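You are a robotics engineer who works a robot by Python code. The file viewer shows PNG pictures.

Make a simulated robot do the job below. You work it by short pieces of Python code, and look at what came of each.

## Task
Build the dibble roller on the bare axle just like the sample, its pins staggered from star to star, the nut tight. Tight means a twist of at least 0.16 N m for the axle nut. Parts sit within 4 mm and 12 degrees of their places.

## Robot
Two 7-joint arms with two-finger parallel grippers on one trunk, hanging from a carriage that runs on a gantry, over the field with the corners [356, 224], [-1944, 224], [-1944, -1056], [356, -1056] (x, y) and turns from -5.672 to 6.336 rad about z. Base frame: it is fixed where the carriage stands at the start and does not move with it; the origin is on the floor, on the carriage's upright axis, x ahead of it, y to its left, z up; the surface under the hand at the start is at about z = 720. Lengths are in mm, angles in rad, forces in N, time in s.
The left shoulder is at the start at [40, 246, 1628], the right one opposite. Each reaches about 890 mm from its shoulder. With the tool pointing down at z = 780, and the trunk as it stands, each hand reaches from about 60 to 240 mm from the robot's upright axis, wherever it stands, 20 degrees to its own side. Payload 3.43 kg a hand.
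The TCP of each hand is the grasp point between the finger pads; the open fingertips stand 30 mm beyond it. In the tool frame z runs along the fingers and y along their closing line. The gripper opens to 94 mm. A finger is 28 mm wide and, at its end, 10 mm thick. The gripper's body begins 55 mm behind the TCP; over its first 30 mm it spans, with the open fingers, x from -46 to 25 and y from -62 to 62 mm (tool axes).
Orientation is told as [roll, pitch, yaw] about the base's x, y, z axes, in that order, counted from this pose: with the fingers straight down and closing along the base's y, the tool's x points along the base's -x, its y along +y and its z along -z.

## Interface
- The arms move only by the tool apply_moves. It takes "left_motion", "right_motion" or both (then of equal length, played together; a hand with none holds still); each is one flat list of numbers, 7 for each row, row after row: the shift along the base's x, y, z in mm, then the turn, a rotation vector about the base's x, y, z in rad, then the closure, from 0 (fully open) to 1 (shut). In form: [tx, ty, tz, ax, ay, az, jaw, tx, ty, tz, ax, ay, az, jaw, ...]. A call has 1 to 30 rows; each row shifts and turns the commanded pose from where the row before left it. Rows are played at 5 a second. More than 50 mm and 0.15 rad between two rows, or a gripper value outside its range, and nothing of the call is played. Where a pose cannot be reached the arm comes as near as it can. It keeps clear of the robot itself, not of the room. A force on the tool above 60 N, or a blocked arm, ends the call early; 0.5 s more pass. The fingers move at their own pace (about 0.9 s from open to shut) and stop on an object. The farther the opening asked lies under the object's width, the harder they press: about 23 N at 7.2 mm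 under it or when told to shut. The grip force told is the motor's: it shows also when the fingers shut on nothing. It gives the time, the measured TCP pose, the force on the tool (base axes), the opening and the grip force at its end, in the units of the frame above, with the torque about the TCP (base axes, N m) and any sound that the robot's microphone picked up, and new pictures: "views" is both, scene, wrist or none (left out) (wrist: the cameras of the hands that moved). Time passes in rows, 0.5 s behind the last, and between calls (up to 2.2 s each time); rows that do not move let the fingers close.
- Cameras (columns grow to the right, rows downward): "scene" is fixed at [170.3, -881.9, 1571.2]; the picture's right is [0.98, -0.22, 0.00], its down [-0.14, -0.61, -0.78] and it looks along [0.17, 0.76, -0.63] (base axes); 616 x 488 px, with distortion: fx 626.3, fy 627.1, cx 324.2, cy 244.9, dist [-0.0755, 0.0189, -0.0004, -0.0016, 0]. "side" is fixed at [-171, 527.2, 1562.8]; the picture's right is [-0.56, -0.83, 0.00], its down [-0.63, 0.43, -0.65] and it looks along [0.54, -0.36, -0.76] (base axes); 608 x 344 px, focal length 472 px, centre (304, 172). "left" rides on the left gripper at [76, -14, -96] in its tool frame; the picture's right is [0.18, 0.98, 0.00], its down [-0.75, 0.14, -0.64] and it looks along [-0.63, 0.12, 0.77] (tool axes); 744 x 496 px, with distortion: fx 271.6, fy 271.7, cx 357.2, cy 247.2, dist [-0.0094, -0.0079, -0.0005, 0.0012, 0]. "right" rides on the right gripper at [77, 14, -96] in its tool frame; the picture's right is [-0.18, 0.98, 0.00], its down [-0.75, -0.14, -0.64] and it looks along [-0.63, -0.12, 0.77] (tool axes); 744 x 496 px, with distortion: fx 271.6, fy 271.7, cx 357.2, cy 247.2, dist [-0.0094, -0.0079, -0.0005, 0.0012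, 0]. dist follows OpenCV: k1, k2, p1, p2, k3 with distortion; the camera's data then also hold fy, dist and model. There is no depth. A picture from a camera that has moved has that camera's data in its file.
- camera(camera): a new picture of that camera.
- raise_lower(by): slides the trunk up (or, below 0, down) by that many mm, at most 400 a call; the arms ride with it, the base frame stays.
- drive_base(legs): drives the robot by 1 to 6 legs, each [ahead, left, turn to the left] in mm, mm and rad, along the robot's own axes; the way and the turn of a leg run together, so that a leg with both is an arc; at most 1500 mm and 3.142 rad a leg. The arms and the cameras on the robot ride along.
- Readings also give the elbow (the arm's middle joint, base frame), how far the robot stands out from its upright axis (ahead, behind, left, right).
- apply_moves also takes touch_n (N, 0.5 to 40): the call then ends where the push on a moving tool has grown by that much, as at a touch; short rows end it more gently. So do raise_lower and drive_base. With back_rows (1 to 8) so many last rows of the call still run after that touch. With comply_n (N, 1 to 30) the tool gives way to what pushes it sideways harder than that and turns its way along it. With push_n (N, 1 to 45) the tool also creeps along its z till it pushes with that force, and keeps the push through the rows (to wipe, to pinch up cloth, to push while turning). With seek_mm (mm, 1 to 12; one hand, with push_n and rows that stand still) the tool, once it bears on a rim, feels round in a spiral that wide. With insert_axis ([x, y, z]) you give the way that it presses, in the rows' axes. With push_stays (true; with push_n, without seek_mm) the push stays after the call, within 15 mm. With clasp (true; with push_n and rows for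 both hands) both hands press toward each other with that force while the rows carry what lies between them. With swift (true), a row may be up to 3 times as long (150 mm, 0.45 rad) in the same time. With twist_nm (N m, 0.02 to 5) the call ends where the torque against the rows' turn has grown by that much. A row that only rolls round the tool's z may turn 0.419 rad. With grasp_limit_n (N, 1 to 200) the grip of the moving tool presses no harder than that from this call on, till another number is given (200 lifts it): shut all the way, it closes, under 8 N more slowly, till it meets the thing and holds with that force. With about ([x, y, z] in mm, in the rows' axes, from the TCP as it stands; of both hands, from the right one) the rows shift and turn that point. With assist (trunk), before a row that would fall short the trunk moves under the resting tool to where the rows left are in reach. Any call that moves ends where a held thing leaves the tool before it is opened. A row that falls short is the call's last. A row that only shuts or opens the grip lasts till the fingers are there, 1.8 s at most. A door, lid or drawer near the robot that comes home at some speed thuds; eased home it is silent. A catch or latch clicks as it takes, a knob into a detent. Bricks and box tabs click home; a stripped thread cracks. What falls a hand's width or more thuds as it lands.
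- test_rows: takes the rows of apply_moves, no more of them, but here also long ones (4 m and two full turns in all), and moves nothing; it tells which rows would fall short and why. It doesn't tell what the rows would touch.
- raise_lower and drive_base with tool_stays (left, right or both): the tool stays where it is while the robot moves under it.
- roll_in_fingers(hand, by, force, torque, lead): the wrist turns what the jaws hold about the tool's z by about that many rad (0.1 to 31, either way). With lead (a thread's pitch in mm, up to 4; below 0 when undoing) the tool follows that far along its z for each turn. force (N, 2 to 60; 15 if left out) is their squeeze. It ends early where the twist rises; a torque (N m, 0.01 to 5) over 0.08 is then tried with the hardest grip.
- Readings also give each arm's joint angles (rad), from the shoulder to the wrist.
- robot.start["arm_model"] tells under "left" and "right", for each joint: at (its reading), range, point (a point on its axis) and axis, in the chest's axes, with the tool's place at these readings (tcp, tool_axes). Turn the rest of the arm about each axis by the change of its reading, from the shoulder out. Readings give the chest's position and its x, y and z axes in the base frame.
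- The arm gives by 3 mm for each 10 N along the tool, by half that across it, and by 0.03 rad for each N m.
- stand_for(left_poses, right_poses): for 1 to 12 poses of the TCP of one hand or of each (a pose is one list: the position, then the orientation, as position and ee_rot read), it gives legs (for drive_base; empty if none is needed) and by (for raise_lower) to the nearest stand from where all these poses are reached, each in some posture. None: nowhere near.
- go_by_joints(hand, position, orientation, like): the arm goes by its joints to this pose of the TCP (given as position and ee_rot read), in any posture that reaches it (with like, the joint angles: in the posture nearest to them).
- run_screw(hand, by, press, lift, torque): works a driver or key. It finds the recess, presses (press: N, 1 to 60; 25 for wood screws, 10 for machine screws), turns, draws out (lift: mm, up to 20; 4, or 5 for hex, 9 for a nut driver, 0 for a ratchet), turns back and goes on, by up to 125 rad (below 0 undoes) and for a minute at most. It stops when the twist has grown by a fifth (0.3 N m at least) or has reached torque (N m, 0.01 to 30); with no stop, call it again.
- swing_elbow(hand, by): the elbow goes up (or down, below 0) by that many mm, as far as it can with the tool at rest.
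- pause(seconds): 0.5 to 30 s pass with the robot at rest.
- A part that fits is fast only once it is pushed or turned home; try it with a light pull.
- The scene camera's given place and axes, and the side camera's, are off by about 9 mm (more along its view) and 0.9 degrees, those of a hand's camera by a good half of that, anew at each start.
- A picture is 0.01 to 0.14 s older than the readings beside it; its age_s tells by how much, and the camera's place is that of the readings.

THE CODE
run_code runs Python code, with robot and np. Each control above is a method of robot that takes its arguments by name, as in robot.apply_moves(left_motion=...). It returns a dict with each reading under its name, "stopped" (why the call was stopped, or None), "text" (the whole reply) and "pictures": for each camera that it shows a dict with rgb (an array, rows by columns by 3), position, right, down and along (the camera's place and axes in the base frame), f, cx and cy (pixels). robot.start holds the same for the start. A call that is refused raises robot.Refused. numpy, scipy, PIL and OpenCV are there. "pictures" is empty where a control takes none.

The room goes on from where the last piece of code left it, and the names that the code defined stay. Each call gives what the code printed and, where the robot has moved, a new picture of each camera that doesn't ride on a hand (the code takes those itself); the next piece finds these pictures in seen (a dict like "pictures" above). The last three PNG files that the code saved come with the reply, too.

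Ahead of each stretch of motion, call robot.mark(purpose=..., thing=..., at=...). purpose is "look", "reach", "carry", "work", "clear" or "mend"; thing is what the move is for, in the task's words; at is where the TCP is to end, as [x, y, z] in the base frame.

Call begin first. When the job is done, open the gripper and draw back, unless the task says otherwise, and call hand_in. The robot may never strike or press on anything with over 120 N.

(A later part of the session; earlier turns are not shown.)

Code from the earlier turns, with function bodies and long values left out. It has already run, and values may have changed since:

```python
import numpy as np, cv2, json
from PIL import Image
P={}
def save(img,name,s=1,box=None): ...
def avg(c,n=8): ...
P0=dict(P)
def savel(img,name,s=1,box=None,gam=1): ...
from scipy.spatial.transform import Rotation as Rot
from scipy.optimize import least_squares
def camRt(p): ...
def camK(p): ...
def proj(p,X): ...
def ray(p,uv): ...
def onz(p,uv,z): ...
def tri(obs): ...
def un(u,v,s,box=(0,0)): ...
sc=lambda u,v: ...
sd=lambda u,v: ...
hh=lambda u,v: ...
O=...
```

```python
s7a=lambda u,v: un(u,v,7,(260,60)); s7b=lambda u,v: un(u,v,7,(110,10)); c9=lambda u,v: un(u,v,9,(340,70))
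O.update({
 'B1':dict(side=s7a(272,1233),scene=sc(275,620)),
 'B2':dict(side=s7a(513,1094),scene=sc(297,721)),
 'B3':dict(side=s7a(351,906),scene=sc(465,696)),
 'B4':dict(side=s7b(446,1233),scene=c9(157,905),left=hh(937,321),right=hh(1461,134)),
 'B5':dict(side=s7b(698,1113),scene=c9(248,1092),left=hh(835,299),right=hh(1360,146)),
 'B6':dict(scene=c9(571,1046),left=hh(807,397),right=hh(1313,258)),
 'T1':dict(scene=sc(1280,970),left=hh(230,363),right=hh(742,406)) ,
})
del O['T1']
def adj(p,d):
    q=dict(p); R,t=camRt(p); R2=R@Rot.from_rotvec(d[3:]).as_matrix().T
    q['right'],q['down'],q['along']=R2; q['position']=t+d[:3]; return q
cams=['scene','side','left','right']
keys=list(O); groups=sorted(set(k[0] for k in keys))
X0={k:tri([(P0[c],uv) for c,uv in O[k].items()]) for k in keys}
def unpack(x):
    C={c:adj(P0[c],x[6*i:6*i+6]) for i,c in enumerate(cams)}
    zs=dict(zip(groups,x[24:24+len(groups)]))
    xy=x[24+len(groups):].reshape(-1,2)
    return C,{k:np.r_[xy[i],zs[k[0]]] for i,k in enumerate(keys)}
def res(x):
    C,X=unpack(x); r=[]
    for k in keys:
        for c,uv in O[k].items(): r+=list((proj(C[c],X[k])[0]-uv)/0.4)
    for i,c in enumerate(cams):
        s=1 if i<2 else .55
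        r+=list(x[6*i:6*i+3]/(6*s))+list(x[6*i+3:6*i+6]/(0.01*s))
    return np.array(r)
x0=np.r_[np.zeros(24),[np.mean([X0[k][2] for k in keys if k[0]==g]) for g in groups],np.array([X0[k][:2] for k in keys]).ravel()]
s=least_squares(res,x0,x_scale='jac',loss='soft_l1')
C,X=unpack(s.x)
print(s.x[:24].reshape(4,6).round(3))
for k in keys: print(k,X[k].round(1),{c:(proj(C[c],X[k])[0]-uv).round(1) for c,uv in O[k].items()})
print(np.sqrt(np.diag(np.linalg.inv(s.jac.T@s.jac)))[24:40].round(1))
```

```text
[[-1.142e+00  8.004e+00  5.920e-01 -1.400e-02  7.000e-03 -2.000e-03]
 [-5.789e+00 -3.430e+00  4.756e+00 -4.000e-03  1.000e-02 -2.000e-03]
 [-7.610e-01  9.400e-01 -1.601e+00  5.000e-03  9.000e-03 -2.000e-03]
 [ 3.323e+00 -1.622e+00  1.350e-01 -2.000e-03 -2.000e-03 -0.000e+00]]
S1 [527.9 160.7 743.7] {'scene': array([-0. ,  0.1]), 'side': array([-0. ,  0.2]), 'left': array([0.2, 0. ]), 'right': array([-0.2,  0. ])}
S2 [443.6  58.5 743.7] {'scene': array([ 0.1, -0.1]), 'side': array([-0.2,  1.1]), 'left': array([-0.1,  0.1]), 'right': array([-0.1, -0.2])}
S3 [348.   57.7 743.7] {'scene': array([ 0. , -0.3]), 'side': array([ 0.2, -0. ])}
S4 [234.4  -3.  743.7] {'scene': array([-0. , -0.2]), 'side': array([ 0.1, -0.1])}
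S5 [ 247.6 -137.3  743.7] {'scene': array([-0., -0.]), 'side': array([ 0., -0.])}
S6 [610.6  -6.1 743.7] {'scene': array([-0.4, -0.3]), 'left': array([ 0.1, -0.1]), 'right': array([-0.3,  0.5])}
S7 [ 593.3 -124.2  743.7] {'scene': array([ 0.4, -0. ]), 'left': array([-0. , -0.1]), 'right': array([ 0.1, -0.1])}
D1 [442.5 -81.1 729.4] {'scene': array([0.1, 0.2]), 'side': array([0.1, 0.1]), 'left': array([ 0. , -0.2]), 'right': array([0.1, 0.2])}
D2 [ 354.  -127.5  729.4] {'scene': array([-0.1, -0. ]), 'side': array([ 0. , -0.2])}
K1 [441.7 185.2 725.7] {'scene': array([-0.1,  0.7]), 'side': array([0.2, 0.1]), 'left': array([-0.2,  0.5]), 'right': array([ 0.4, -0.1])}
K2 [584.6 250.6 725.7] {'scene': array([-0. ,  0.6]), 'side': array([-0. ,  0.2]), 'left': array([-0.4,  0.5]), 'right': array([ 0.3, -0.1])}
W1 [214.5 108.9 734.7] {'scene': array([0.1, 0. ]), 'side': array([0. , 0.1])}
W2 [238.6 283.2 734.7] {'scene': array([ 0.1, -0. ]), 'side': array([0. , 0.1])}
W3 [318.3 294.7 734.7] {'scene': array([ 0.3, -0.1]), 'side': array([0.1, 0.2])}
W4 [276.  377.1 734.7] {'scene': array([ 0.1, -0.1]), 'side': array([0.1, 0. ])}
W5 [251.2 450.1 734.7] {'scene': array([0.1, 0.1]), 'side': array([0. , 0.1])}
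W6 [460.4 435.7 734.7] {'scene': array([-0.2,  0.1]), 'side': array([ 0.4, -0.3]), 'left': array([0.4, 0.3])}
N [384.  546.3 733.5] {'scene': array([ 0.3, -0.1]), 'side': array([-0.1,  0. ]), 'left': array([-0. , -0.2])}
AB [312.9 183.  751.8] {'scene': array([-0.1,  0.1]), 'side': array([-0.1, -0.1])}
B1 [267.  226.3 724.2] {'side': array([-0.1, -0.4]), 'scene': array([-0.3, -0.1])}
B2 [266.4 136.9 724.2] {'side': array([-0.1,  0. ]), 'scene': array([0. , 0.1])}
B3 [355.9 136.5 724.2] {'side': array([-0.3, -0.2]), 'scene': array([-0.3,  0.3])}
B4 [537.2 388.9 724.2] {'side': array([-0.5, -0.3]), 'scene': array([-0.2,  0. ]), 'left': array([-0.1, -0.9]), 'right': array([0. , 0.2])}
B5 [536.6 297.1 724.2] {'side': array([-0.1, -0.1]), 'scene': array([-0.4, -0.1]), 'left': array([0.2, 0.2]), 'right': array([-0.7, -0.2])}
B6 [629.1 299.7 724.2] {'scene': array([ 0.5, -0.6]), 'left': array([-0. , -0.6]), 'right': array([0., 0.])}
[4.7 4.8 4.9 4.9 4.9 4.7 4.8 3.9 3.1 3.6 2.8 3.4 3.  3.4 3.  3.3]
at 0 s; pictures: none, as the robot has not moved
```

```python
def rect(p,c,z,half=50,ppm=4):
    n=int(2*half*ppm); g=(np.arange(n)+.5)/ppm-half
    xx,yy=np.meshgrid(g,-g)   # x right, y up
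    W=np.c_[xx.ravel()+c[0],yy.ravel()+c[1],np.full(n*n,z)]
    uv=proj(p,W).astype(np.float32).reshape(n,n,2)
    return cv2.remap(p['rgb'],uv[...,0],uv[...,1],cv2.INTER_CUBIC)
def grid(im,half=50,ppm=4,step=10,txt=None):
    im=im.copy(); n=im.shape[0]
    for v in np.arange(-int(half/step)*step,half+.1,step):
        q=int(round((v+half)*ppm-.5))
        L=12 if v else 30
        cv2.line(im,(q,0),(q,L),(255,255,0),1); cv2.line(im,(0,q),(L,q),(255,255,0),1)
    c=int(half*ppm); cv2.drawMarker(im,(c,c),(255,0,0),cv2.MARKER_CROSS,10,1)
    if txt: cv2.putText(im,txt,(15,n-8),0,.6,(255,255,255),1)
    return im
def sheet(ims,name,cols=4):
    while len(ims)%cols: ims.append(np.zeros_like(ims[0]))
    Image.fromarray(np.vstack([np.hstack(ims[i:i+cols]) for i in range(0,len(ims),cols)])).save(name)
ims=[]
for k,c in [('S1','left'),('S2','left'),('S6','left'),('S7','left'),('S3','side'),('S4','side'),('S5','side'),('S5','scene'),('D1','left'),('D2','side'),('D2','scene'),('K1','left'),('W6','left'),('N','left'),('AB','side'),('AB','scene')]:
    ims.append(grid(rect(C[c],X[k],X[k][2]),txt=k+c))
sheet(ims,'a.png')
# axle top
for nm,uv,xy in [('axle tip',s7a(322,122),X['AB']),('axle shoulder',s7a(318,165),X['AB']),('nut top',s7b(235,110),(583,344)),('disc top',s7b(254,175),(583,344))]:
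    t,D=ray(C['side'],uv);D=D[0]; s_=np.dot(np.array(xy[:2])-t[:2],D[:2])/np.dot(D[:2],D[:2]); print(nm,(t+s_*D).round(1))
```

```text
axle tip [ 312.2  182.1 1091.3]
axle shoulder [ 312.7  182.7 1078.9]
nut top [ 582.6  342.5 1096.6]
disc top [ 582.6  342.4 1077.7]
at 0 s; pictures: a.png
```

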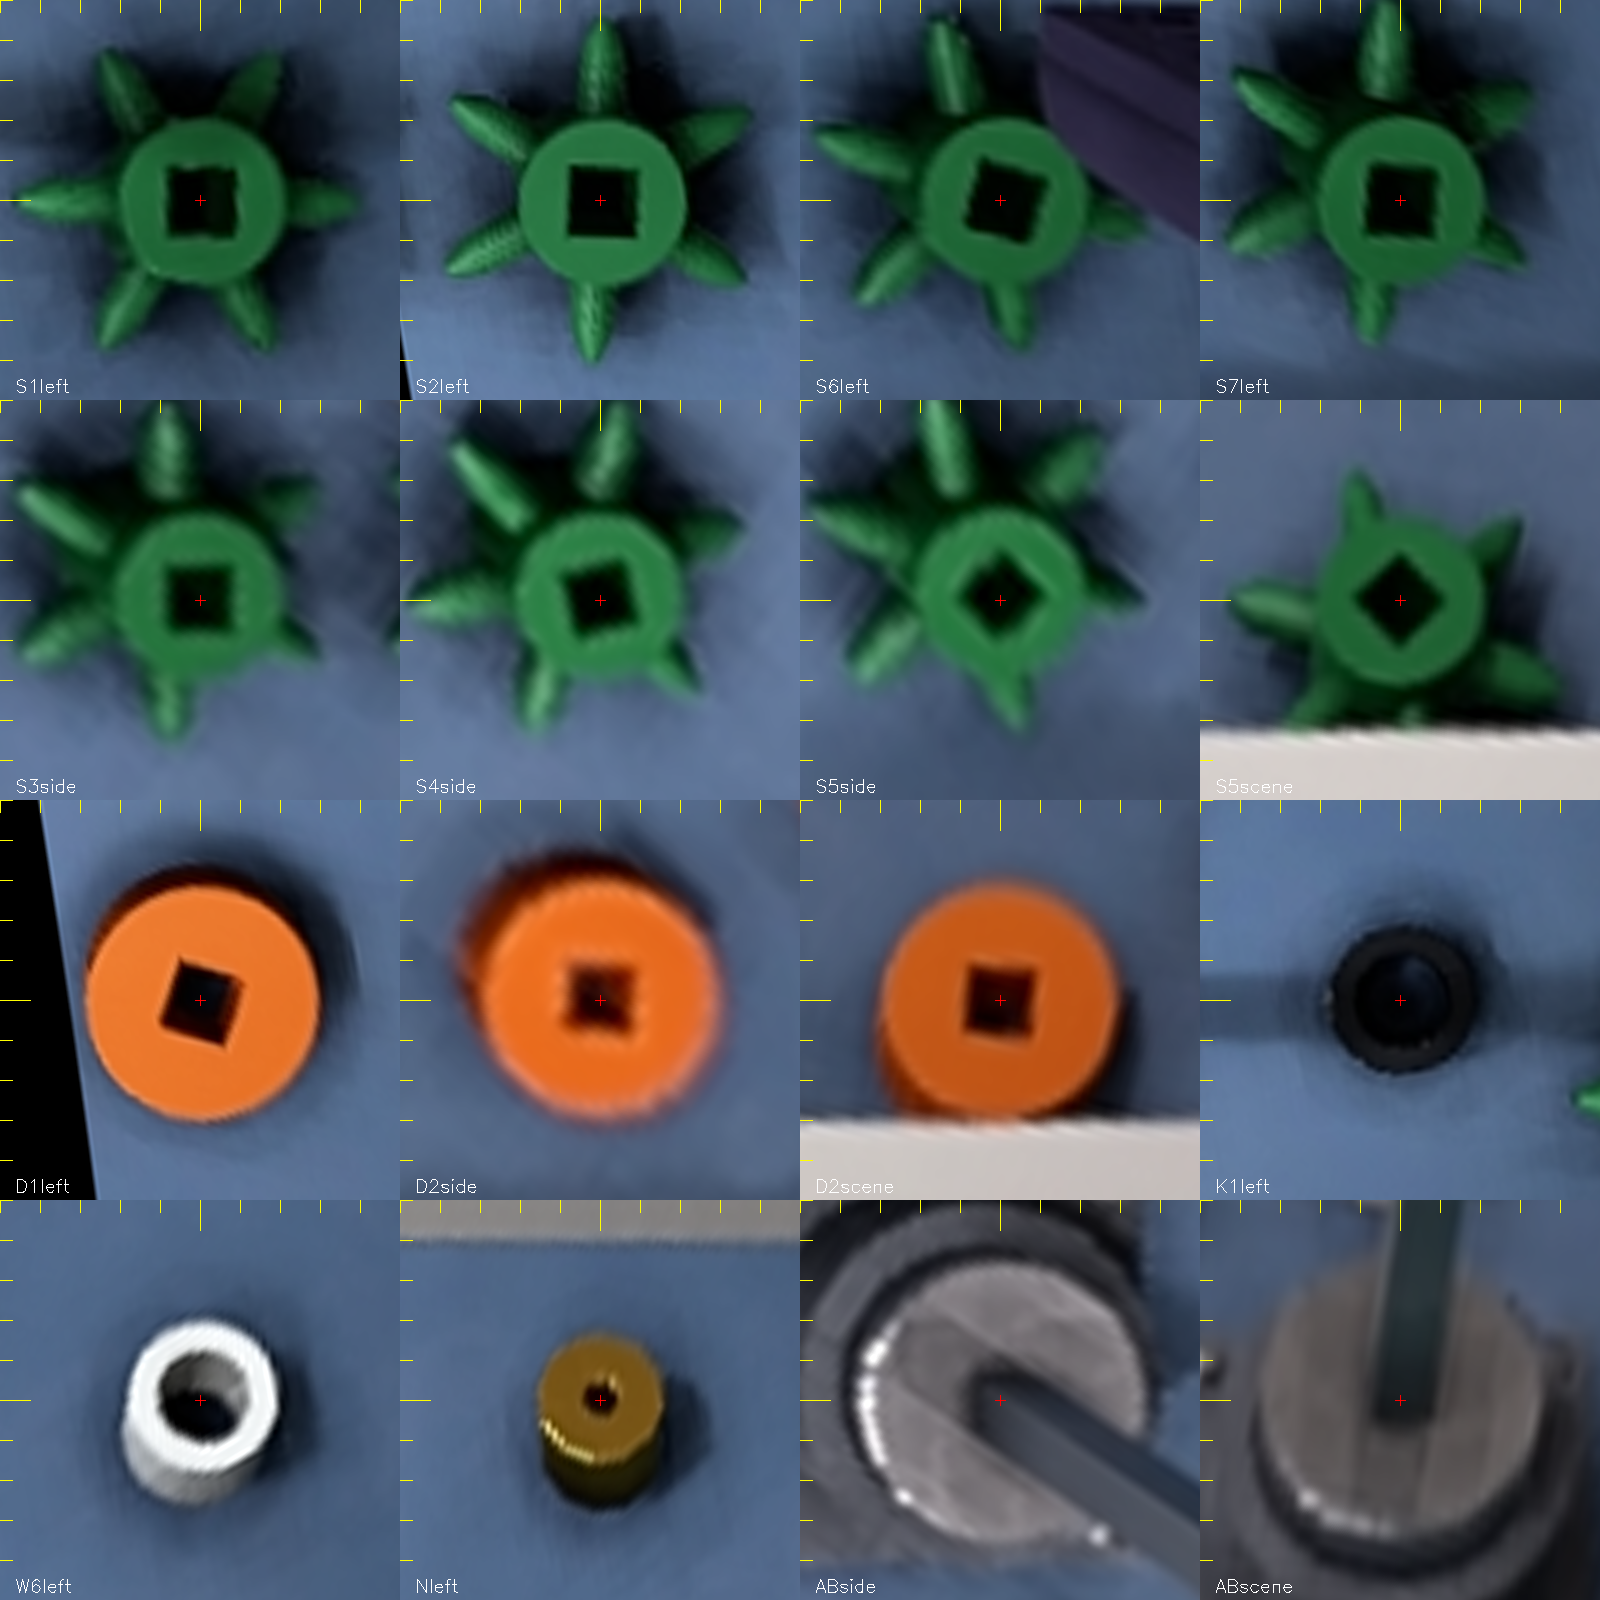

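```python
import time
R0=np.diag([-1.,1,-1])
def Rof(rpy): return Rot.from_euler('xyz',rpy).as_matrix()@R0
st=robot.start
def overlay(p,pts,s,box,gam=.6,lines=()):
    img=p['rgb'][box[1]:box[3],box[0]:box[2]]
    img=(255*(img/255.)**gam).astype(np.uint8)
    img=cv2.resize(img,None,fx=s,fy=s,interpolation=cv2.INTER_CUBIC)
    f=lambda W:(proj(p,W)-box[:2]+.5)*s-.5
    if len(pts):
        for q in f(pts): cv2.circle(img,tuple(int(round(v)) for v in q),3,(255,0,0),-1)
    for L in lines: cv2.polylines(img,[np.round(f(L)).astype(np.int32)],False,(255,255,0),1)
    return img
def handlines(pos,R):
    L=[]
    for z in (-55,-85): L.append([[-46,-62,z],[25,-62,z],[25,62,z],[-46,62,z],[-46,-62,z]])
    for s_ in(1,-1): L.append([[-14,47*s_,30],[14,47*s_,30],[14,57*s_,30],[-14,57*s_,30],[-14,47*s_,30]])
    return [np.array(l)@R.T+pos for l in L]
pr=np.array(st['right_position']);Rr=Rof(st['right_ee_rot'])
pl=np.array(st['left_position']);Rl=Rof(st['left_ee_rot'])
pts=[pr,P0['right']['position'],pr+Rr@[0,0,-135],pr+Rr@[0,0,-190],pl,P0['left']['position'],st['right_elbow']]
Image.fromarray(overlay(C['scene'],pts,6,(300,0,520,220),lines=handlines(pr,Rr)+handlines(pl,Rl))).save('a.png')
Image.fromarray(overlay(C['side'],pts+[st['left_elbow']],6,(200,0,460,110),lines=handlines(pr,Rr)+handlines(pl,Rl))).save('b.png')
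Image.fromarray(overlay(C['scene'],pts,2,(0,0,616,488))).save('c.png')
# white table
for nm,o in dict(corner=dict(scene=(211,368),side=sd(1550,437)),red=dict(scene=(251,428),side=sd(1622,322)),blue=dict(scene=(451,390),side=sd(1347,137),right=hh(490,253))).items():
    W=tri([(C[c],uv) for c,uv in o.items()]);print(nm,W.round(0),{c:(proj(C[c],W)[0]-uv).round(1) for c,uv in o.items()})
print('table',onz(C['scene'],[sc(10,317),sc(1280,970),sc(115,1180),sc(800,228)],716).round(0),onz(C['side'],[sd(1475,540),sd(185,555),sd(720,1030)],716).round(0))
print('box',tri([(C['scene'],(527,265)),(C['right'],hh(590,358))]))
```

```text
corner [ 135. -248.  834.] {'scene': array([ 0.3, -0.2]), 'side': array([0.2, 0.1])}
red [ 179. -375.  848.] {'scene': array([-0.,  0.]), 'side': array([-0., -0.])}
blue [ 466. -377.  846.] {'scene': array([0.5, 0.5]), 'side': array([ 0.3, -0.5]), 'right': array([ 1. , -0.9])}
table [[ 144.  601.  716.]
 [ 696. -142.  716.]
 [ 143. -143.  716.]
 [ 688.  595.  716.]] [[ 146. -235.  716.]
 [ 688.  598.  716.]
 [ 141.  438.  716.]]
box [ 539.99038191 -305.78980187  987.570474  ]
at 0 s; pictures: a.png, b.png, c.png
```

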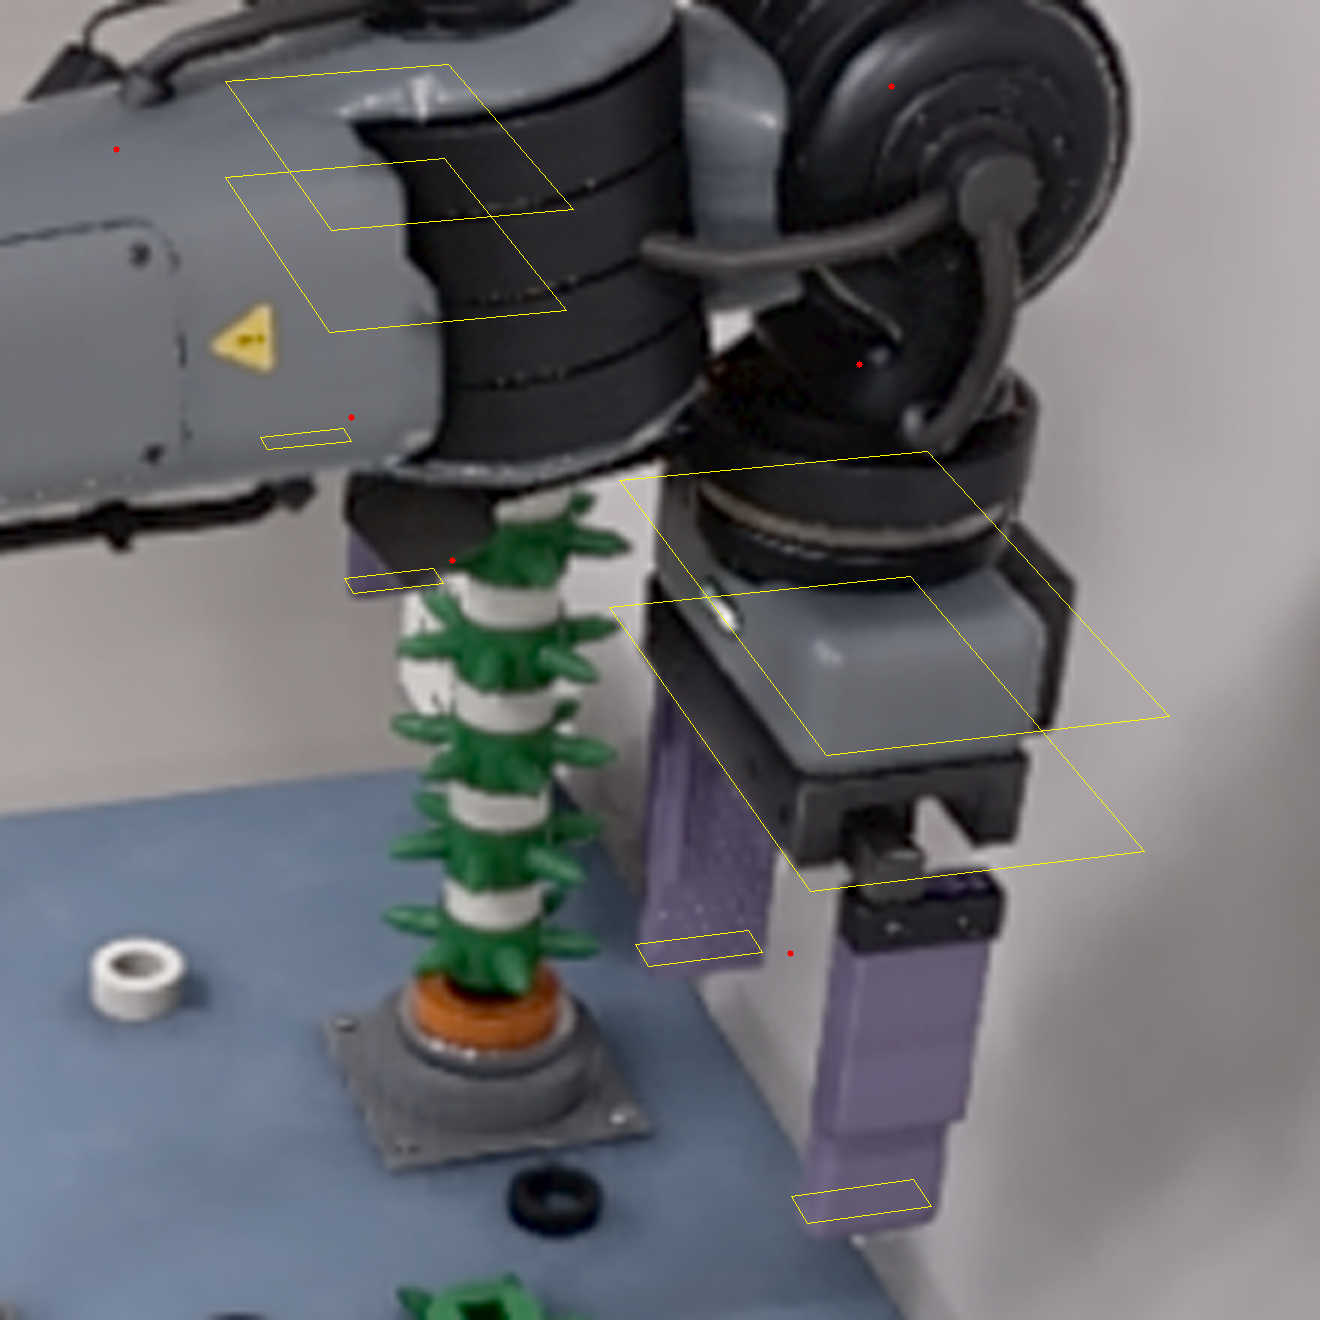

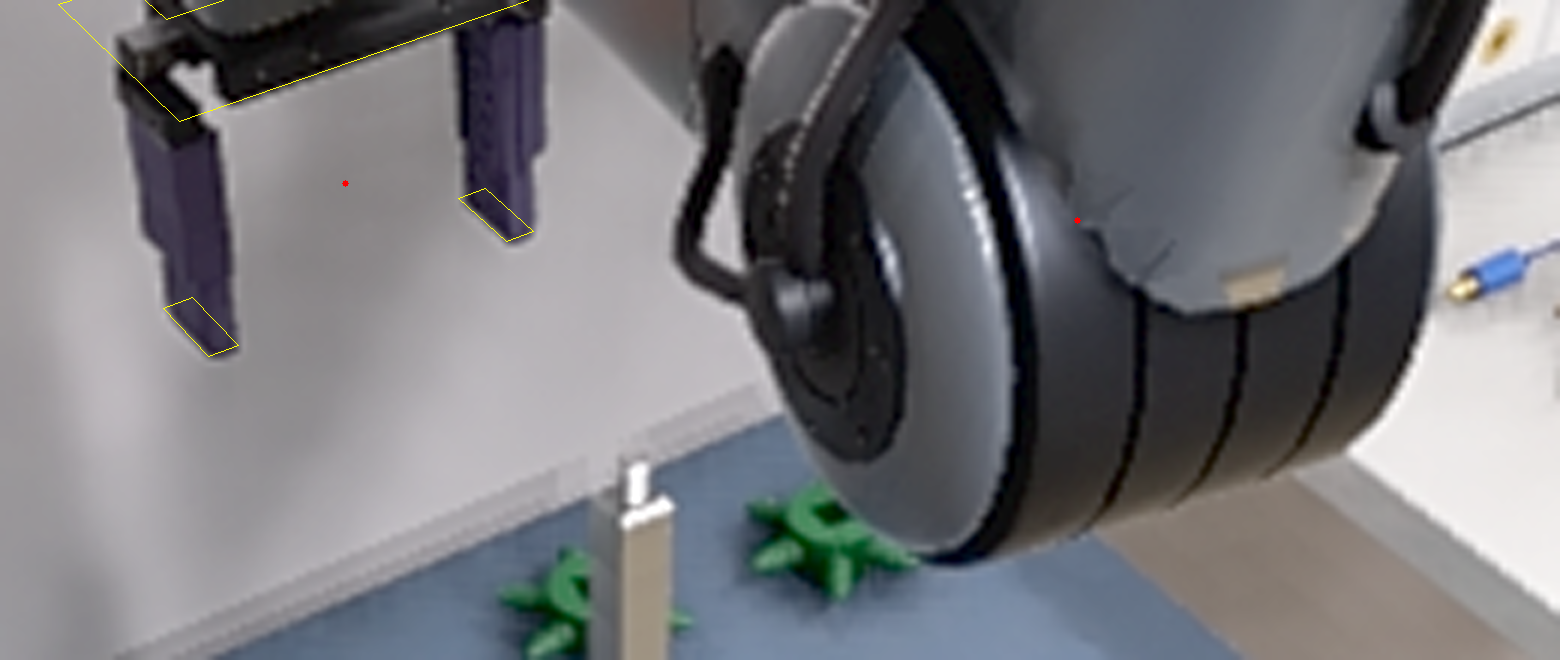

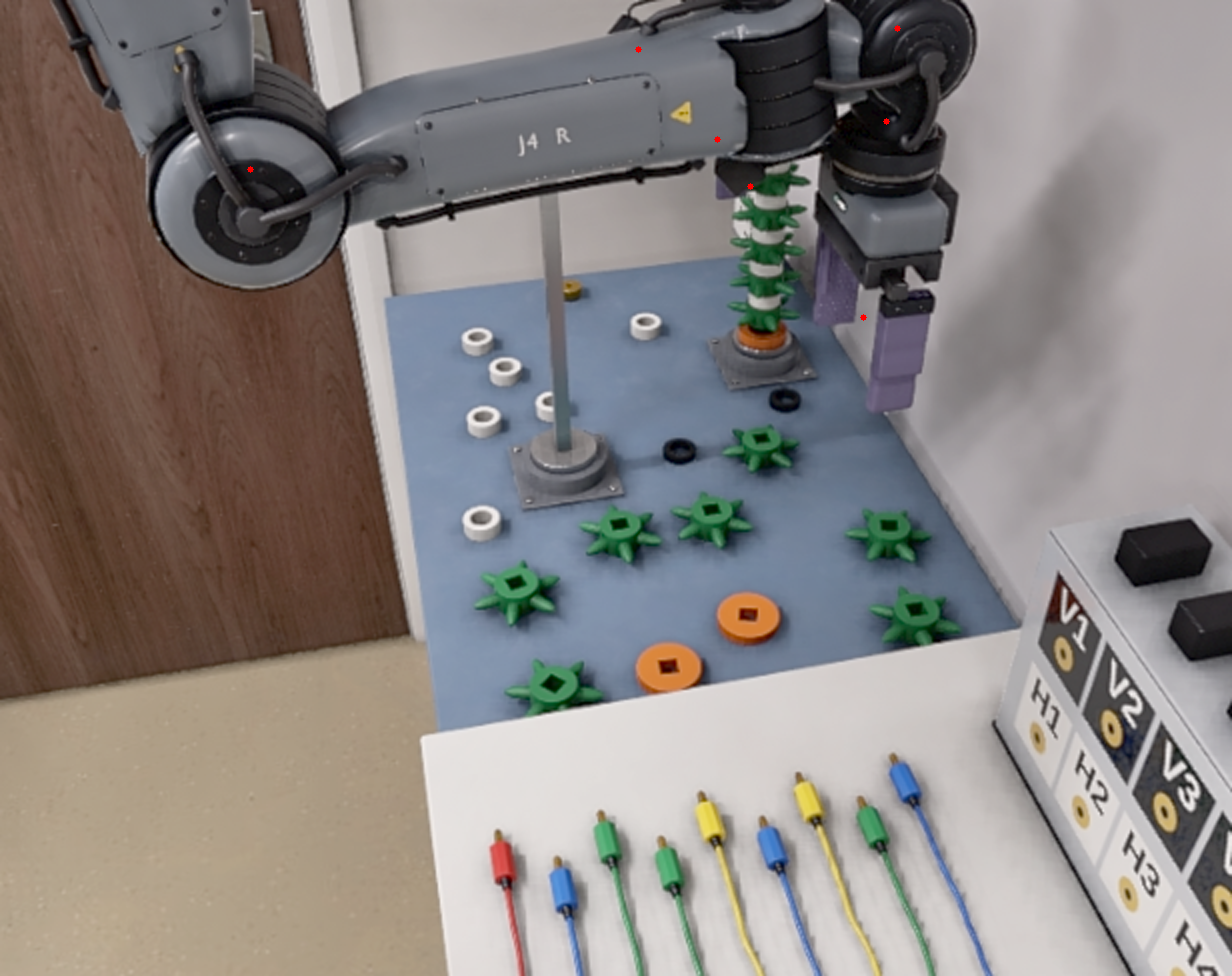

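```python
src='''
import numpy as np
from scipy.spatial.transform import Rotation as Rot
def rodr(a,t):
    x,y,z=a; K=np.array([[0,-z,y],[z,0,-x],[-y,x,0]]); return np.eye(3)+np.sin(t)*K+(1-np.cos(t))*K@K
def rotz(t): return rodr((0,0,1),t)
def logR(R):
    v=np.array([R[2,1]-R[1,2],R[0,2]-R[2,0],R[1,0]-R[0,1]])/2; s=np.linalg.norm(v); c=(np.trace(R)-1)/2
    if s<1e-9: return v if c>0 else Rot.from_matrix(R).as_rotvec()
    return v/s*np.arctan2(s,c)
R0=np.diag([-1.,1,-1])
def Rtool(psi,th):
    # fingers point along azimuth psi (deg), th deg from straight down, camera on top
    return rotz(np.radians(psi))@rodr((0,1,0),-np.radians(th))@rotz(np.pi)@R0
class Arm:
    def __init__(s,m):
        s.at=np.array(m['at']); s.rg=np.array(m['range']); s.p=np.array(m['point'],float); s.a=np.array(m['axis'],float)
        s.a/=np.linalg.norm(s.a,axis=1)[:,None]; s.tcp=np.array(m['tcp'],float); s.Rt=np.array(m['tool_axes'],float).T
        u,_,vt=np.linalg.svd(s.Rt); s.Rt=u@vt
    def fk(s,q,stand):
        R=rotz(stand[2]); t=np.array([stand[0],stand[1],stand[3]],float); P=[];A=[]
        for i in range(7):
            p=R@s.p[i]+t; a=R@s.a[i]; P.append(p);A.append(a)
            Ri=rodr(a,q[i]-s.at[i]); R=Ri@R; t=Ri@(t-p)+p
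        return R@s.tcp+t,R@s.Rt,np.array(P),np.array(A)
    def ik(s,pos,Rm,stand,q0,qn=None,w=None,it=40,kn=.3,mg=.03):
        q=np.array(q0,float); qn=np.array([0.2,0.1,0,1.4,0,-.5,0]) if qn is None else qn
        w=np.array([.2,1,.3,0,.3,.05,0.]) if w is None else w
        lo,hi=s.rg[:,0]+mg,s.rg[:,1]-mg
        for k in range(it):
            p,R,P,A=s.fk(q,stand); e=np.r_[(pos-p)/300,logR(Rm@R.T)]
            J=np.vstack([np.cross(A,p-P).T/300,A.T])
            g=w*(qn-q)+4*(np.maximum(lo+.25-q,0)-np.maximum(q-hi+.25,0))
            free=np.ones(7)
            for _ in range(2):
                Jf=J*free; Ji=Jf.T@np.linalg.inv(Jf@Jf.T+1e-4*np.eye(6))
                dq=Ji@e+(kn if k<it-5 else 0)*(np.eye(7)-Ji@Jf)@(g*free)
                bad=((q<=lo+1e-6)&(dq<0))|((q>=hi-1e-6)&(dq>0))
                if not bad.any(): break
                free=free*~bad
            n=np.abs(dq).max()
            q=np.clip(q+dq*min(1,.4/(n+1e-9)),lo,hi)
            if n<2e-4 and k<it-6: break
        p,R,P,A=s.fk(q,stand)
        return q,np.linalg.norm(pos-p)+300*np.linalg.norm(logR(Rm@R.T))
    def spheres(s,q,stand):
        p,R,P,A=s.fk(q,stand); S=[]
        for t in np.linspace(0,1,7): S.append([*(P[1]*(1-t)+P[3]*t),65])
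        for d in(-25,25): S.append([*(P[3]+d*A[3]),72])
        for t in np.linspace(0,1,9): S.append([*(P[3]*(1-t)+P[4]*t),56])
        for d in(-25,25): S.append([*(P[4]+d*A[4]),54])
        for d in(-15,15): S.append([*(P[5]+d*A[5]),52])
        S.append([*(p+R@[0,0,-140]),46]); S.append([*(p+R@[0,0,-115]),42])
        return np.array(S)
def sdbox(P,lo,hi):
    d=np.maximum(np.array(lo)-P,P-np.array(hi)); return np.linalg.norm(np.maximum(d,0),axis=1)+np.minimum(d.max(1),0)
def sdcyl(P,c,r,z0,z1):
    d=np.c_[np.hypot(P[:,0]-c[0],P[:,1]-c[1])-r,np.maximum(z0-P[:,2],P[:,2]-z1)]
    return np.linalg.norm(np.maximum(d,0),axis=1)+np.minimum(d.max(1),0)
def env(P,ax=(313,183),zt=718,stack=752):
    return dict(axle=sdcyl(P,ax,11.3,700,1097),stack=sdcyl(P,ax,45,700,stack),sample=np.minimum(sdcyl(P,(583,343),45,700,1085),sdcyl(P,(583,343),18,700,1102)),
      wallx=696-P[:,0],wally=600-P[:,1],white=sdbox(P,(135,-1300,0),(700,-246,836)),box=sdbox(P,(500,-900,830),(700,-300,1020)),
      table=sdbox(P,(143,-236,0),(696,600,zt)),sign=sdbox(P,(620,395,700),(696,600,865)))
def clear(S,**k):
    E=env(S[:,:3],**k); m={n:(d-S[:,3]).min() for n,d in E.items()}; n=min(m,key=m.get); return m[n],n
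'''
open('kin.py','w').write(src); exec(src)
ARM={h:Arm(st['arm_model'][h]) for h in('left','right')}
for h in ARM: print(ARM[h].fk(st[h+'_joint angles'],(0.9,0.7,0,1627.9))[0], ARM[h].fk(np.zeros(7),(0,0,0,0))[2].round(0).tolist())
print(Rtool(0,50).round(2))
# sample pins overlay
Xs=np.array([583,343.])
ims=[grid(rect(C[c],Xs,z,60,4),60,4,txt=c+str(z)) for c,z in[('left',790),('side',790),('scene',790),('side',1040),('side',998),('scene',832)]]
sheet(ims,'a.png',3)
t0=time.time(); print(ARM['right'].ik(np.array([300,0,750.]),Rtool(30,50),(0,100,0,1350),[0.2,.1,0,1.4,0,-.5,2])); print(time.time()-t0)
import os; print(os.cpu_count())
```

```text
[ 472.07610594  177.80489297 1086.76089145] [[40.0, 173.0, 0.0], [40.0, 246.0, 0.0], [40.0, 246.0, -102.0], [71.0, 246.0, -339.0], [40.0, 246.0, -622.0], [40.0, 246.0, -700.0], [40.0, 246.0, -755.0]]
[ 461.15176565 -221.31659646 1136.8597269 ] [[40.0, -173.0, 0.0], [40.0, -246.0, 0.0], [40.0, -246.0, -102.0], [71.0, -246.0, -339.0], [40.0, -246.0, -622.0], [40.0, -246.0, -700.0], [40.0, -246.0, -755.0]]
[[ 0.64 -0.    0.77]
 [-0.   -1.    0.  ]
 [ 0.77 -0.   -0.64]]
(array([-0.62075892, -0.09808764, -0.03968108,  1.72049831, -0.35603493,
       -0.31557164,  2.80451213]), np.float64(0.006057538261834884))
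0.016224384307861328
2
at 0 s; pictures: a.png
```

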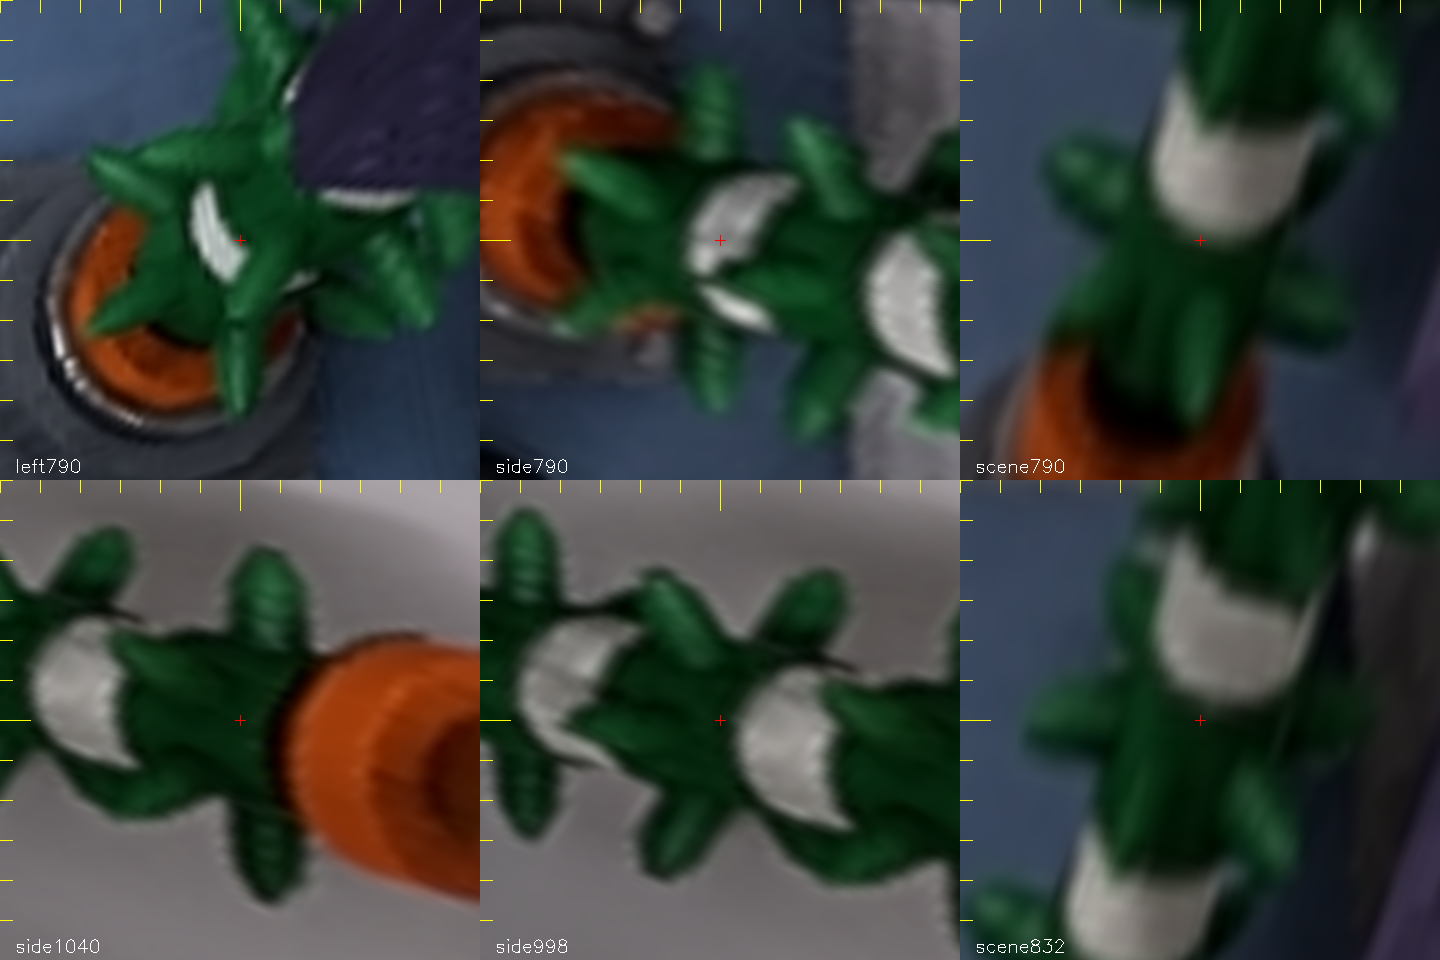

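```python
def rpy(R): return Rot.from_matrix(R@R0.T).as_euler('xyz')
def lin_rows(p0,R0_,p1,R1,j,n):
    d=(np.array(p1)-p0)/n; w=logR(R1@R0_.T)/n
    return [v for i in range(n) for v in [*d,*w,j]]
r=robot.test_rows(right_motion=[float(v) for v in [-100,100,50,0,0,1.6,0, 0,0,0,0,0,0,0]])
print(r)
r=robot.test_rows(right_motion=[float(v) for v in [-100,100,50,0,0,-2.0,0, 0,0,0,*(np.array([np.sin(np.pi-2),-np.cos(np.pi-2),0])*0.87),0]])
print(r)
print(robot.stand_for(right_poses=[[float(v) for v in [*p,*rpy(Rtool(ps,50))]] for p,ps in [((313,183,1130),30),((313,183,770),30),((248,-137,745),-15),((610,-6,745),45),((585,250,745),45)]]))
```

```text
{'stopped': None, 'text': "right hand would fall short: row 1, 2 (row 1: the arm would meet the robot's body; short by 127.0 mm and 1.361 rad; another posture of the arm reaches the last pose; with assist the robot looks for a place from which the rows are in reach)", 'right hand would fall short': "row 1, 2 (row 1: the arm would meet the robot's body; short by 127.0 mm and 1.361 rad; another posture of the arm reaches the last pose; with assist the robot looks for a place from which the rows are in reach)", 'pictures': {}}
{'stopped': None, 'text': "right hand would fall short: row 2 (row 2: the arm would meet the robot's body; short by 1.0 mm and 0.436 rad; another posture of the arm reaches the last pose; with assist the robot looks for a place from which the rows are in reach)", 'right hand would fall short': "row 2 (row 2: the arm would meet the robot's body; short by 1.0 mm and 0.436 rad; another posture of the arm reaches the last pose; with assist the robot looks for a place from which the rows are in reach)", 'pictures': {}}
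{'stopped': None, 'text': 'legs: [[-75.0, 150.0, 0.0], [0.0, 0.0, 0.262]]\nby: -500.0', 'legs': [[-75.0, 150.0, 0.0], [0.0, 0.0, 0.262]], 'by': -500.0, 'pictures': {}}
at 0 s; pictures: scene, side
```

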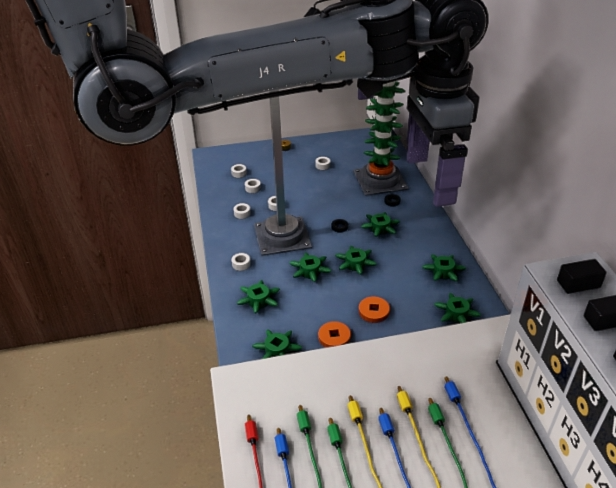

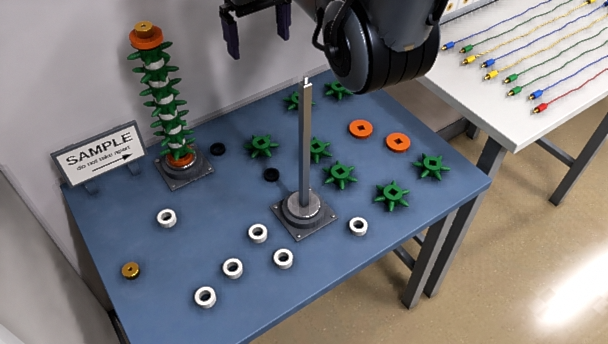

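```python
src2='''
def brodr(a,t):
    K=np.zeros((len(t),3,3)); K[:,0,1]=-a[:,2];K[:,0,2]=a[:,1];K[:,1,0]=a[:,2];K[:,1,2]=-a[:,0];K[:,2,0]=-a[:,1];K[:,2,1]=a[:,0]
    return np.eye(3)+np.sin(t)[:,None,None]*K+(1-np.cos(t))[:,None,None]*(K@K)
def bfk(s,q,ST):
    N=len(q); R=brodr(np.tile([0,0,1.],(N,1)),ST[:,2]); t=ST[:,[0,1,3]].astype(float); P=[];A=[]
    for i in range(7):
        p=R@s.p[i]+t; a=R@s.a[i]; P.append(p);A.append(a)
        Ri=brodr(a,q[:,i]-s.at[i]); R=Ri@R; t=(Ri@(t-p)[...,None])[...,0]+p
    return R@s.tcp+t,R@s.Rt,np.stack(P,1),np.stack(A,1)
def bik(s,pos,Rm,ST,q0,it=30,kn=.4,qn=None,w=None):
    q=np.array(q0,float); qn=np.array([0.2,0.1,0,1.4,0,-.5,0]) if qn is None else qn
    w=np.array([.2,1,.3,0,.3,.05,0.]) if w is None else w
    lo,hi=s.rg[:,0]+.03,s.rg[:,1]-.03
    for k in range(it+1):
        p,R,P,A=bfk(s,q,ST); e=np.c_[(pos-p)/300,Rot.from_matrix(Rm@R.transpose(0,2,1)).as_rotvec()]
        if k==it: break
        J=np.concatenate([np.cross(A,p[:,None]-P)/300,A],2).transpose(0,2,1)
        g=w*(qn-q)+3*(np.maximum(lo+.25-q,0)-np.maximum(q-hi+.25,0))
        Ji=J.transpose(0,2,1)@np.linalg.inv(J@J.transpose(0,2,1)+3e-4*np.eye(6))
        dq=(Ji@e[...,None])[...,0]+(kn if k<it-5 else 0)*(g-(Ji@(J@g[...,None]))[...,0])
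        n=np.abs(dq).max(1,keepdims=True); q=np.clip(q+dq*np.minimum(1,.4/(n+1e-9)),lo,hi)
    return q,np.linalg.norm(e,axis=1)*300,(p,R,P,A)
def bsph(F):
    p,R,P,A=F; S=[];r=[]
    for t in np.linspace(0,1,5): S.append(P[:,1]*(1-t)+P[:,3]*t); r.append(65)
    for d in(-25,25): S.append(P[:,3]+d*A[:,3]); r.append(72)
    for t in np.linspace(0,1,8): S.append(P[:,3]*(1-t)+P[:,4]*t); r.append(56)
    for d in(-25,25): S.append(P[:,4]+d*A[:,4]); r.append(54)
    for d in(-15,15): S.append(P[:,5]+d*A[:,5]); r.append(52)
    S.append(p-140*R[:,:,2]); r.append(46)
    return np.stack(S,1),np.array(r,float)
def bscore(s,q,err,F,ST):
    S,r=bsph(F); N,M,_=S.shape
    E=env(S.reshape(-1,3)); cl=np.min([(d.reshape(N,M)-r).min(1) for d in E.values()],0)
    Rz=brodr(np.tile([0,0,1.],(N,1)),ST[:,2]); L=(S-ST[:,None,[0,1,3]])@Rz
    body=(sdbox(L[:,5:].reshape(-1,3),(-100,-180,-130),(110,180,900)).reshape(N,-1)-r[5:]).min(1)
    jm=np.minimum(q-s.rg[:,0],s.rg[:,1]-q); jm[:,3]=np.minimum(jm[:,3],q[:,3]-.3); jm[:,5]=1.6-np.abs(q[:,5])
    return np.where(err>2,-50,np.minimum(np.minimum(cl,body),jm.min(1)*200)),cl,body,jm.min(1)
'''
open('kin.py','a').write(src2); exec(src2)
TH=50
def tcp_for(c,psi,ztip,th=TH,xo=0):
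    # finger's lowest corner (-14,0,30) sits on the part's axis at height ztip
    R=Rtool(psi,th); return np.array([c[0],c[1],ztip])-R@np.array([-14.,0,30]),R
AX=np.array([313.,183])
opts={'S1':[0,60],'S2':[28,88],'S3':[30,90],'S4':[15,75],'S5':[-15,-75],'S6':[-15,45],'S7':[-31,15],'D1':[-15,0,30],'D2':[-15,0,15],'K1':[30,60,90],'K2':[15,45,60,75]}
poses=[];names=[]
for k,v in opts.items():
    for ps in v: poses.append(tcp_for(X[k],ps,730 if k[0]=='S' else 721)); names.append((k,ps))
for ps in(-30,0,30,60,90):
    for z in(755,930,1120): poses.append(tcp_for(AX,ps,z)); names.append(('A%d'%ps,z))
def evalst(arm,poses,stands,j7):
    n=len(poses); ST=np.repeat(np.array(stands),n,0); pos=np.tile([p for p,R in poses],(len(stands),1)); Rm=np.tile([R for p,R in poses],(len(stands),1,1))
    q,err,F=bik(arm,pos,Rm,ST,np.tile([0,.1,0,1.4,0,-.3,j7],(len(ST),1)))
    sc_=bscore(arm,q,err,F,ST)
    return q.reshape(len(stands),n,7),[a.reshape(len(stands),n) for a in sc_]
import itertools
stands=[(bx,by,np.radians(h),zs) for bx in(-150,-75,0,75) for by in(-100,0,100,200) for h in(-15,0,15,30) for zs in(1200,1280,1360)]
t0=time.time(); Q,SC=evalst(ARM['right'],poses,stands,2.0); print(time.time()-t0)
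def summ(sc_):
    d={}
    for (k,ps),v in zip(names,sc_):
        if k[0]=='A': d[k]=min(d.get(k,1e9),v)
        else: d[k]=max(d.get(k,-1e9),v)
    return d
rank=[]
for i,s_ in enumerate(stands):
    d=summ(SC[0][i]); v=[d[k] for k in opts]+[d['A30'],max(d['A0'],d['A60'])]; rank.append(np.minimum(v,25).sum())
for i in np.argsort(rank)[::-1][:8]:
    print(np.round(stands[i],2),round(rank[i]),{n:int(v) for n,v in zip(names,SC[0][i])})
```

```text
2.906416654586792
[-7.5e+01  0.0e+00  2.6e-01  1.2e+03] 171 {('S1', 0): -50, ('S1', 60): 28, ('S2', 28): 34, ('S2', 88): -50, ('S3', 30): 47, ('S3', 90): -50, ('S4', 15): 57, ('S4', 75): -50, ('S5', -15): 30, ('S5', -75): -50, ('S6', -15): 15, ('S6', 45): 23, ('S7', -31): 19, ('S7', 15): 22, ('D1', -15): 39, ('D1', 0): 36, ('D1', 30): -50, ('D2', -15): 38, ('D2', 0): 27, ('D2', 15): -50, ('K1', 30): 1, ('K1', 60): 24, ('K1', 90): 16, ('K2', 15): -50, ('K2', 45): 12, ('K2', 60): 24, ('K2', 75): -4, ('A-30', 755): -50, ('A-30', 930): -50, ('A-30', 1120): -50, ('A0', 755): -50, ('A0', 930): -50, ('A0', 1120): -50, ('A30', 755): 46, ('A30', 930): -50, ('A30', 1120): -50, ('A60', 755): 33, ('A60', 930): 30, ('A60', 1120): -50, ('A90', 755): -50, ('A90', 930): -50, ('A90', 1120): -50}
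[ -75.  100.    0. 1200.] 158 {('S1', 0): -50, ('S1', 60): 26, ('S2', 28): 25, ('S2', 88): -50, ('S3', 30): 27, ('S3', 90): -50, ('S4', 15): 39, ('S4', 75): -50, ('S5', -15): 21, ('S5', -75): -50, ('S6', -15): 14, ('S6', 45): 39, ('S7', -31): 19, ('S7', 15): 26, ('D1', -15): 37, ('D1', 0): 28, ('D1', 30): -50, ('D2', -15): 33, ('D2', 0): 10, ('D2', 15): -50, ('K1', 30): 1, ('K1', 60): 19, ('K1', 90): 14, ('K2', 15): -50, ('K2', 45): 6, ('K2', 60): 16, ('K2', 75): -50, ('A-30', 755): -50, ('A-30', 930): -50, ('A-30', 1120): -50, ('A0', 755): 23, ('A0', 930): -50, ('A0', 1120): -50, ('A30', 755): 62, ('A30', 930): -50, ('A30', 1120): -50, ('A60', 755): 7, ('A60', 930): -4, ('A60', 1120): -50, ('A90', 755): -50, ('A90', 930): -50, ('A90', 1120): -50}
[-1.5e+02  0.0e+00  5.2e-01  1.2e+03] 158 {('S1', 0): -42, ('S1', 60): 36, ('S2', 28): 22, ('S2', 88): -50, ('S3', 30): 24, ('S3', 90): -50, ('S4', 15): 40, ('S4', 75): -50, ('S5', -15): 12, ('S5', -75): -50, ('S6', -15): 28, ('S6', 45): 39, ('S7', -31): 31, ('S7', 15): 26, ('D1', -15): 32, ('D1', 0): 22, ('D1', 30): -50, ('D2', -15): 22, ('D2', 0): -50, ('D2', 15): -50, ('K1', 30): 2, ('K1', 60): 22, ('K1', 90): 26, ('K2', 15): -48, ('K2', 45): 40, ('K2', 60): 49, ('K2', 75): -1, ('A-30', 755): -50, ('A-30', 930): -50, ('A-30', 1120): -50, ('A0', 755): 5, ('A0', 930): -50, ('A0', 1120): -50, ('A30', 755): 54, ('A30', 930): -50, ('A30', 1120): -50, ('A60', 755): 12, ('A60', 930): 16, ('A60', 1120): -50, ('A90', 755): -50, ('A90', 930): -50, ('A90', 1120): -50}
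[0.0e+00 0.0e+00 2.6e-01 1.2e+03] 155 {('S1', 0): -50, ('S1', 60): 21, ('S2', 28): 46, ('S2', 88): -50, ('S3', 30): 62, ('S3', 90): -50, ('S4', 15): 40, ('S4', 75): -50, ('S5', -15): 10, ('S5', -75): -50, ('S6', -15): 23, ('S6', 45): 15, ('S7', -31): 29, ('S7', 15): 14, ('D1', -15): 42, ('D1', 0): 41, ('D1', 30): -50, ('D2', -15): 32, ('D2', 0): 26, ('D2', 15): 5, ('K1', 30): 1, ('K1', 60): 26, ('K1', 90): -50, ('K2', 15): -50, ('K2', 45): 16, ('K2', 60): 20, ('K2', 75): 27, ('A-30', 755): -50, ('A-30', 930): -50, ('A-30', 1120): -50, ('A0', 755): -50, ('A0', 930): -50, ('A0', 1120): -50, ('A30', 755): 40, ('A30', 930): -50, ('A30', 1120): -50, ('A60', 755): 50, ('A60', 930): -35, ('A60', 1120): -50, ('A90', 755): -50, ('A90', 930): -48, ('A90', 1120): -50}
[   0.  100.    0. 1200.] 135 {('S1', 0): -43, ('S1', 60): 14, ('S2', 28): 29, ('S2', 88): -50, ('S3', 30): 36, ('S3', 90): -50, ('S4', 15): 25, ('S4', 75): -50, ('S5', -15): 5, ('S5', -75): -50, ('S6', -15): 24, ('S6', 45): 21, ('S7', -31): 28, ('S7', 15): 20, ('D1', -15): 42, ('D1', 0): 28, ('D1', 30): -50, ('D2', -15): 27, ('D2', 0): -50, ('D2', 15): -50, ('K1', 30): 1, ('K1', 60): 15, ('K1', 90): -50, ('K2', 15): -50, ('K2', 45): 14, ('K2', 60): 16, ('K2', 75): 23, ('A-30', 755): -50, ('A-30', 930): -50, ('A-30', 1120): -50, ('A0', 755): 24, ('A0', 930): -50, ('A0', 1120): -50, ('A30', 755): 57, ('A30', 930): -50, ('A30', 1120): -50, ('A60', 755): 23, ('A60', 930): -9, ('A60', 1120): -50, ('A90', 755): -50, ('A90', 930): -50, ('A90', 1120): -50}
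[-7.5e+01 -1.0e+02  5.2e-01  1.2e+03] 106 {('S1', 0): -50, ('S1', 60): 0, ('S2', 28): 14, ('S2', 88): -50, ('S3', 30): 53, ('S3', 90): -50, ('S4', 15): 43, ('S4', 75): -50, ('S5', -15): 22, ('S5', -75): -50, ('S6', -15): 12, ('S6', 45): -23, ('S7', -31): 20, ('S7', 15): -18, ('D1', -15): 27, ('D1', 0): 35, ('D1', 30): -12, ('D2', -15): 30, ('D2', 0): 35, ('D2', 15): 19, ('K1', 30): 2, ('K1', 60): -14, ('K1', 90): 10, ('K2', 15): -50, ('K2', 45): 19, ('K2', 60): 33, ('K2', 75): 36, ('A-30', 755): -50, ('A-30', 930): -50, ('A-30', 1120): -50, ('A0', 755): -50, ('A0', 930): -50, ('A0', 1120): -50, ('A30', 755): 17, ('A30', 930): -50, ('A30', 1120): -50, ('A60', 755): 23, ('A60', 930): -30, ('A60', 1120): -50, ('A90', 755): -50, ('A90', 930): -50, ('A90', 1120): -50}
[   0.    0.    0. 1280.] 104 {('S1', 0): -50, ('S1', 60): 26, ('S2', 28): 38, ('S2', 88): 19, ('S3', 30): 50, ('S3', 90): -50, ('S4', 15): 54, ('S4', 75): -21, ('S5', -15): 14, ('S5', -75): -50, ('S6', -15): -50, ('S6', 45): 38, ('S7', -31): -50, ('S7', 15): 26, ('D1', -15): 17, ('D1', 0): 28, ('D1', 30): 10, ('D2', -15): 19, ('D2', 0): 26, ('D2', 15): 19, ('K1', 30): 2, ('K1', 60): 32, ('K1', 90): 34, ('K2', 15): -50, ('K2', 45): -50, ('K2', 60): -50, ('K2', 75): -50, ('A-30', 755): -50, ('A-30', 930): -50, ('A-30', 1120): -50, ('A0', 755): -50, ('A0', 930): -50, ('A0', 1120): -50, ('A30', 755): 39, ('A30', 930): -17, ('A30', 1120): -50, ('A60', 755): 50, ('A60', 930): 47, ('A60', 1120): -34, ('A90', 755): 24, ('A90', 930): -50, ('A90', 1120): -50}
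[-1.5e+02  0.0e+00  2.6e-01  1.2e+03] 100 {('S1', 0): -50, ('S1', 60): 38, ('S2', 28): 29, ('S2', 88): -50, ('S3', 30): 35, ('S3', 90): -50, ('S4', 15): 57, ('S4', 75): -50, ('S5', -15): 40, ('S5', -75): -50, ('S6', -15): 10, ('S6', 45): 36, ('S7', -31): 17, ('S7', 15): 26, ('D1', -15): 31, ('D1', 0): 31, ('D1', 30): 5, ('D2', -15): 38, ('D2', 0): 27, ('D2', 15): 5, ('K1', 30): 2, ('K1', 60): 28, ('K1', 90): 45, ('K2', 15): -50, ('K2', 45): -50, ('K2', 60): -50, ('K2', 75): -50, ('A-30', 755): -50, ('A-30', 930): -50, ('A-30', 1120): -50, ('A0', 755): -50, ('A0', 930): -50, ('A0', 1120): -50, ('A30', 755): 44, ('A30', 930): -50, ('A30', 1120): -50, ('A60', 755): 22, ('A60', 930): -50, ('A60', 1120): -71, ('A90', 755): -50, ('A90', 930): -50, ('A90', 1120): -50}
at 0 s; pictures: none, as the robot has not moved
```

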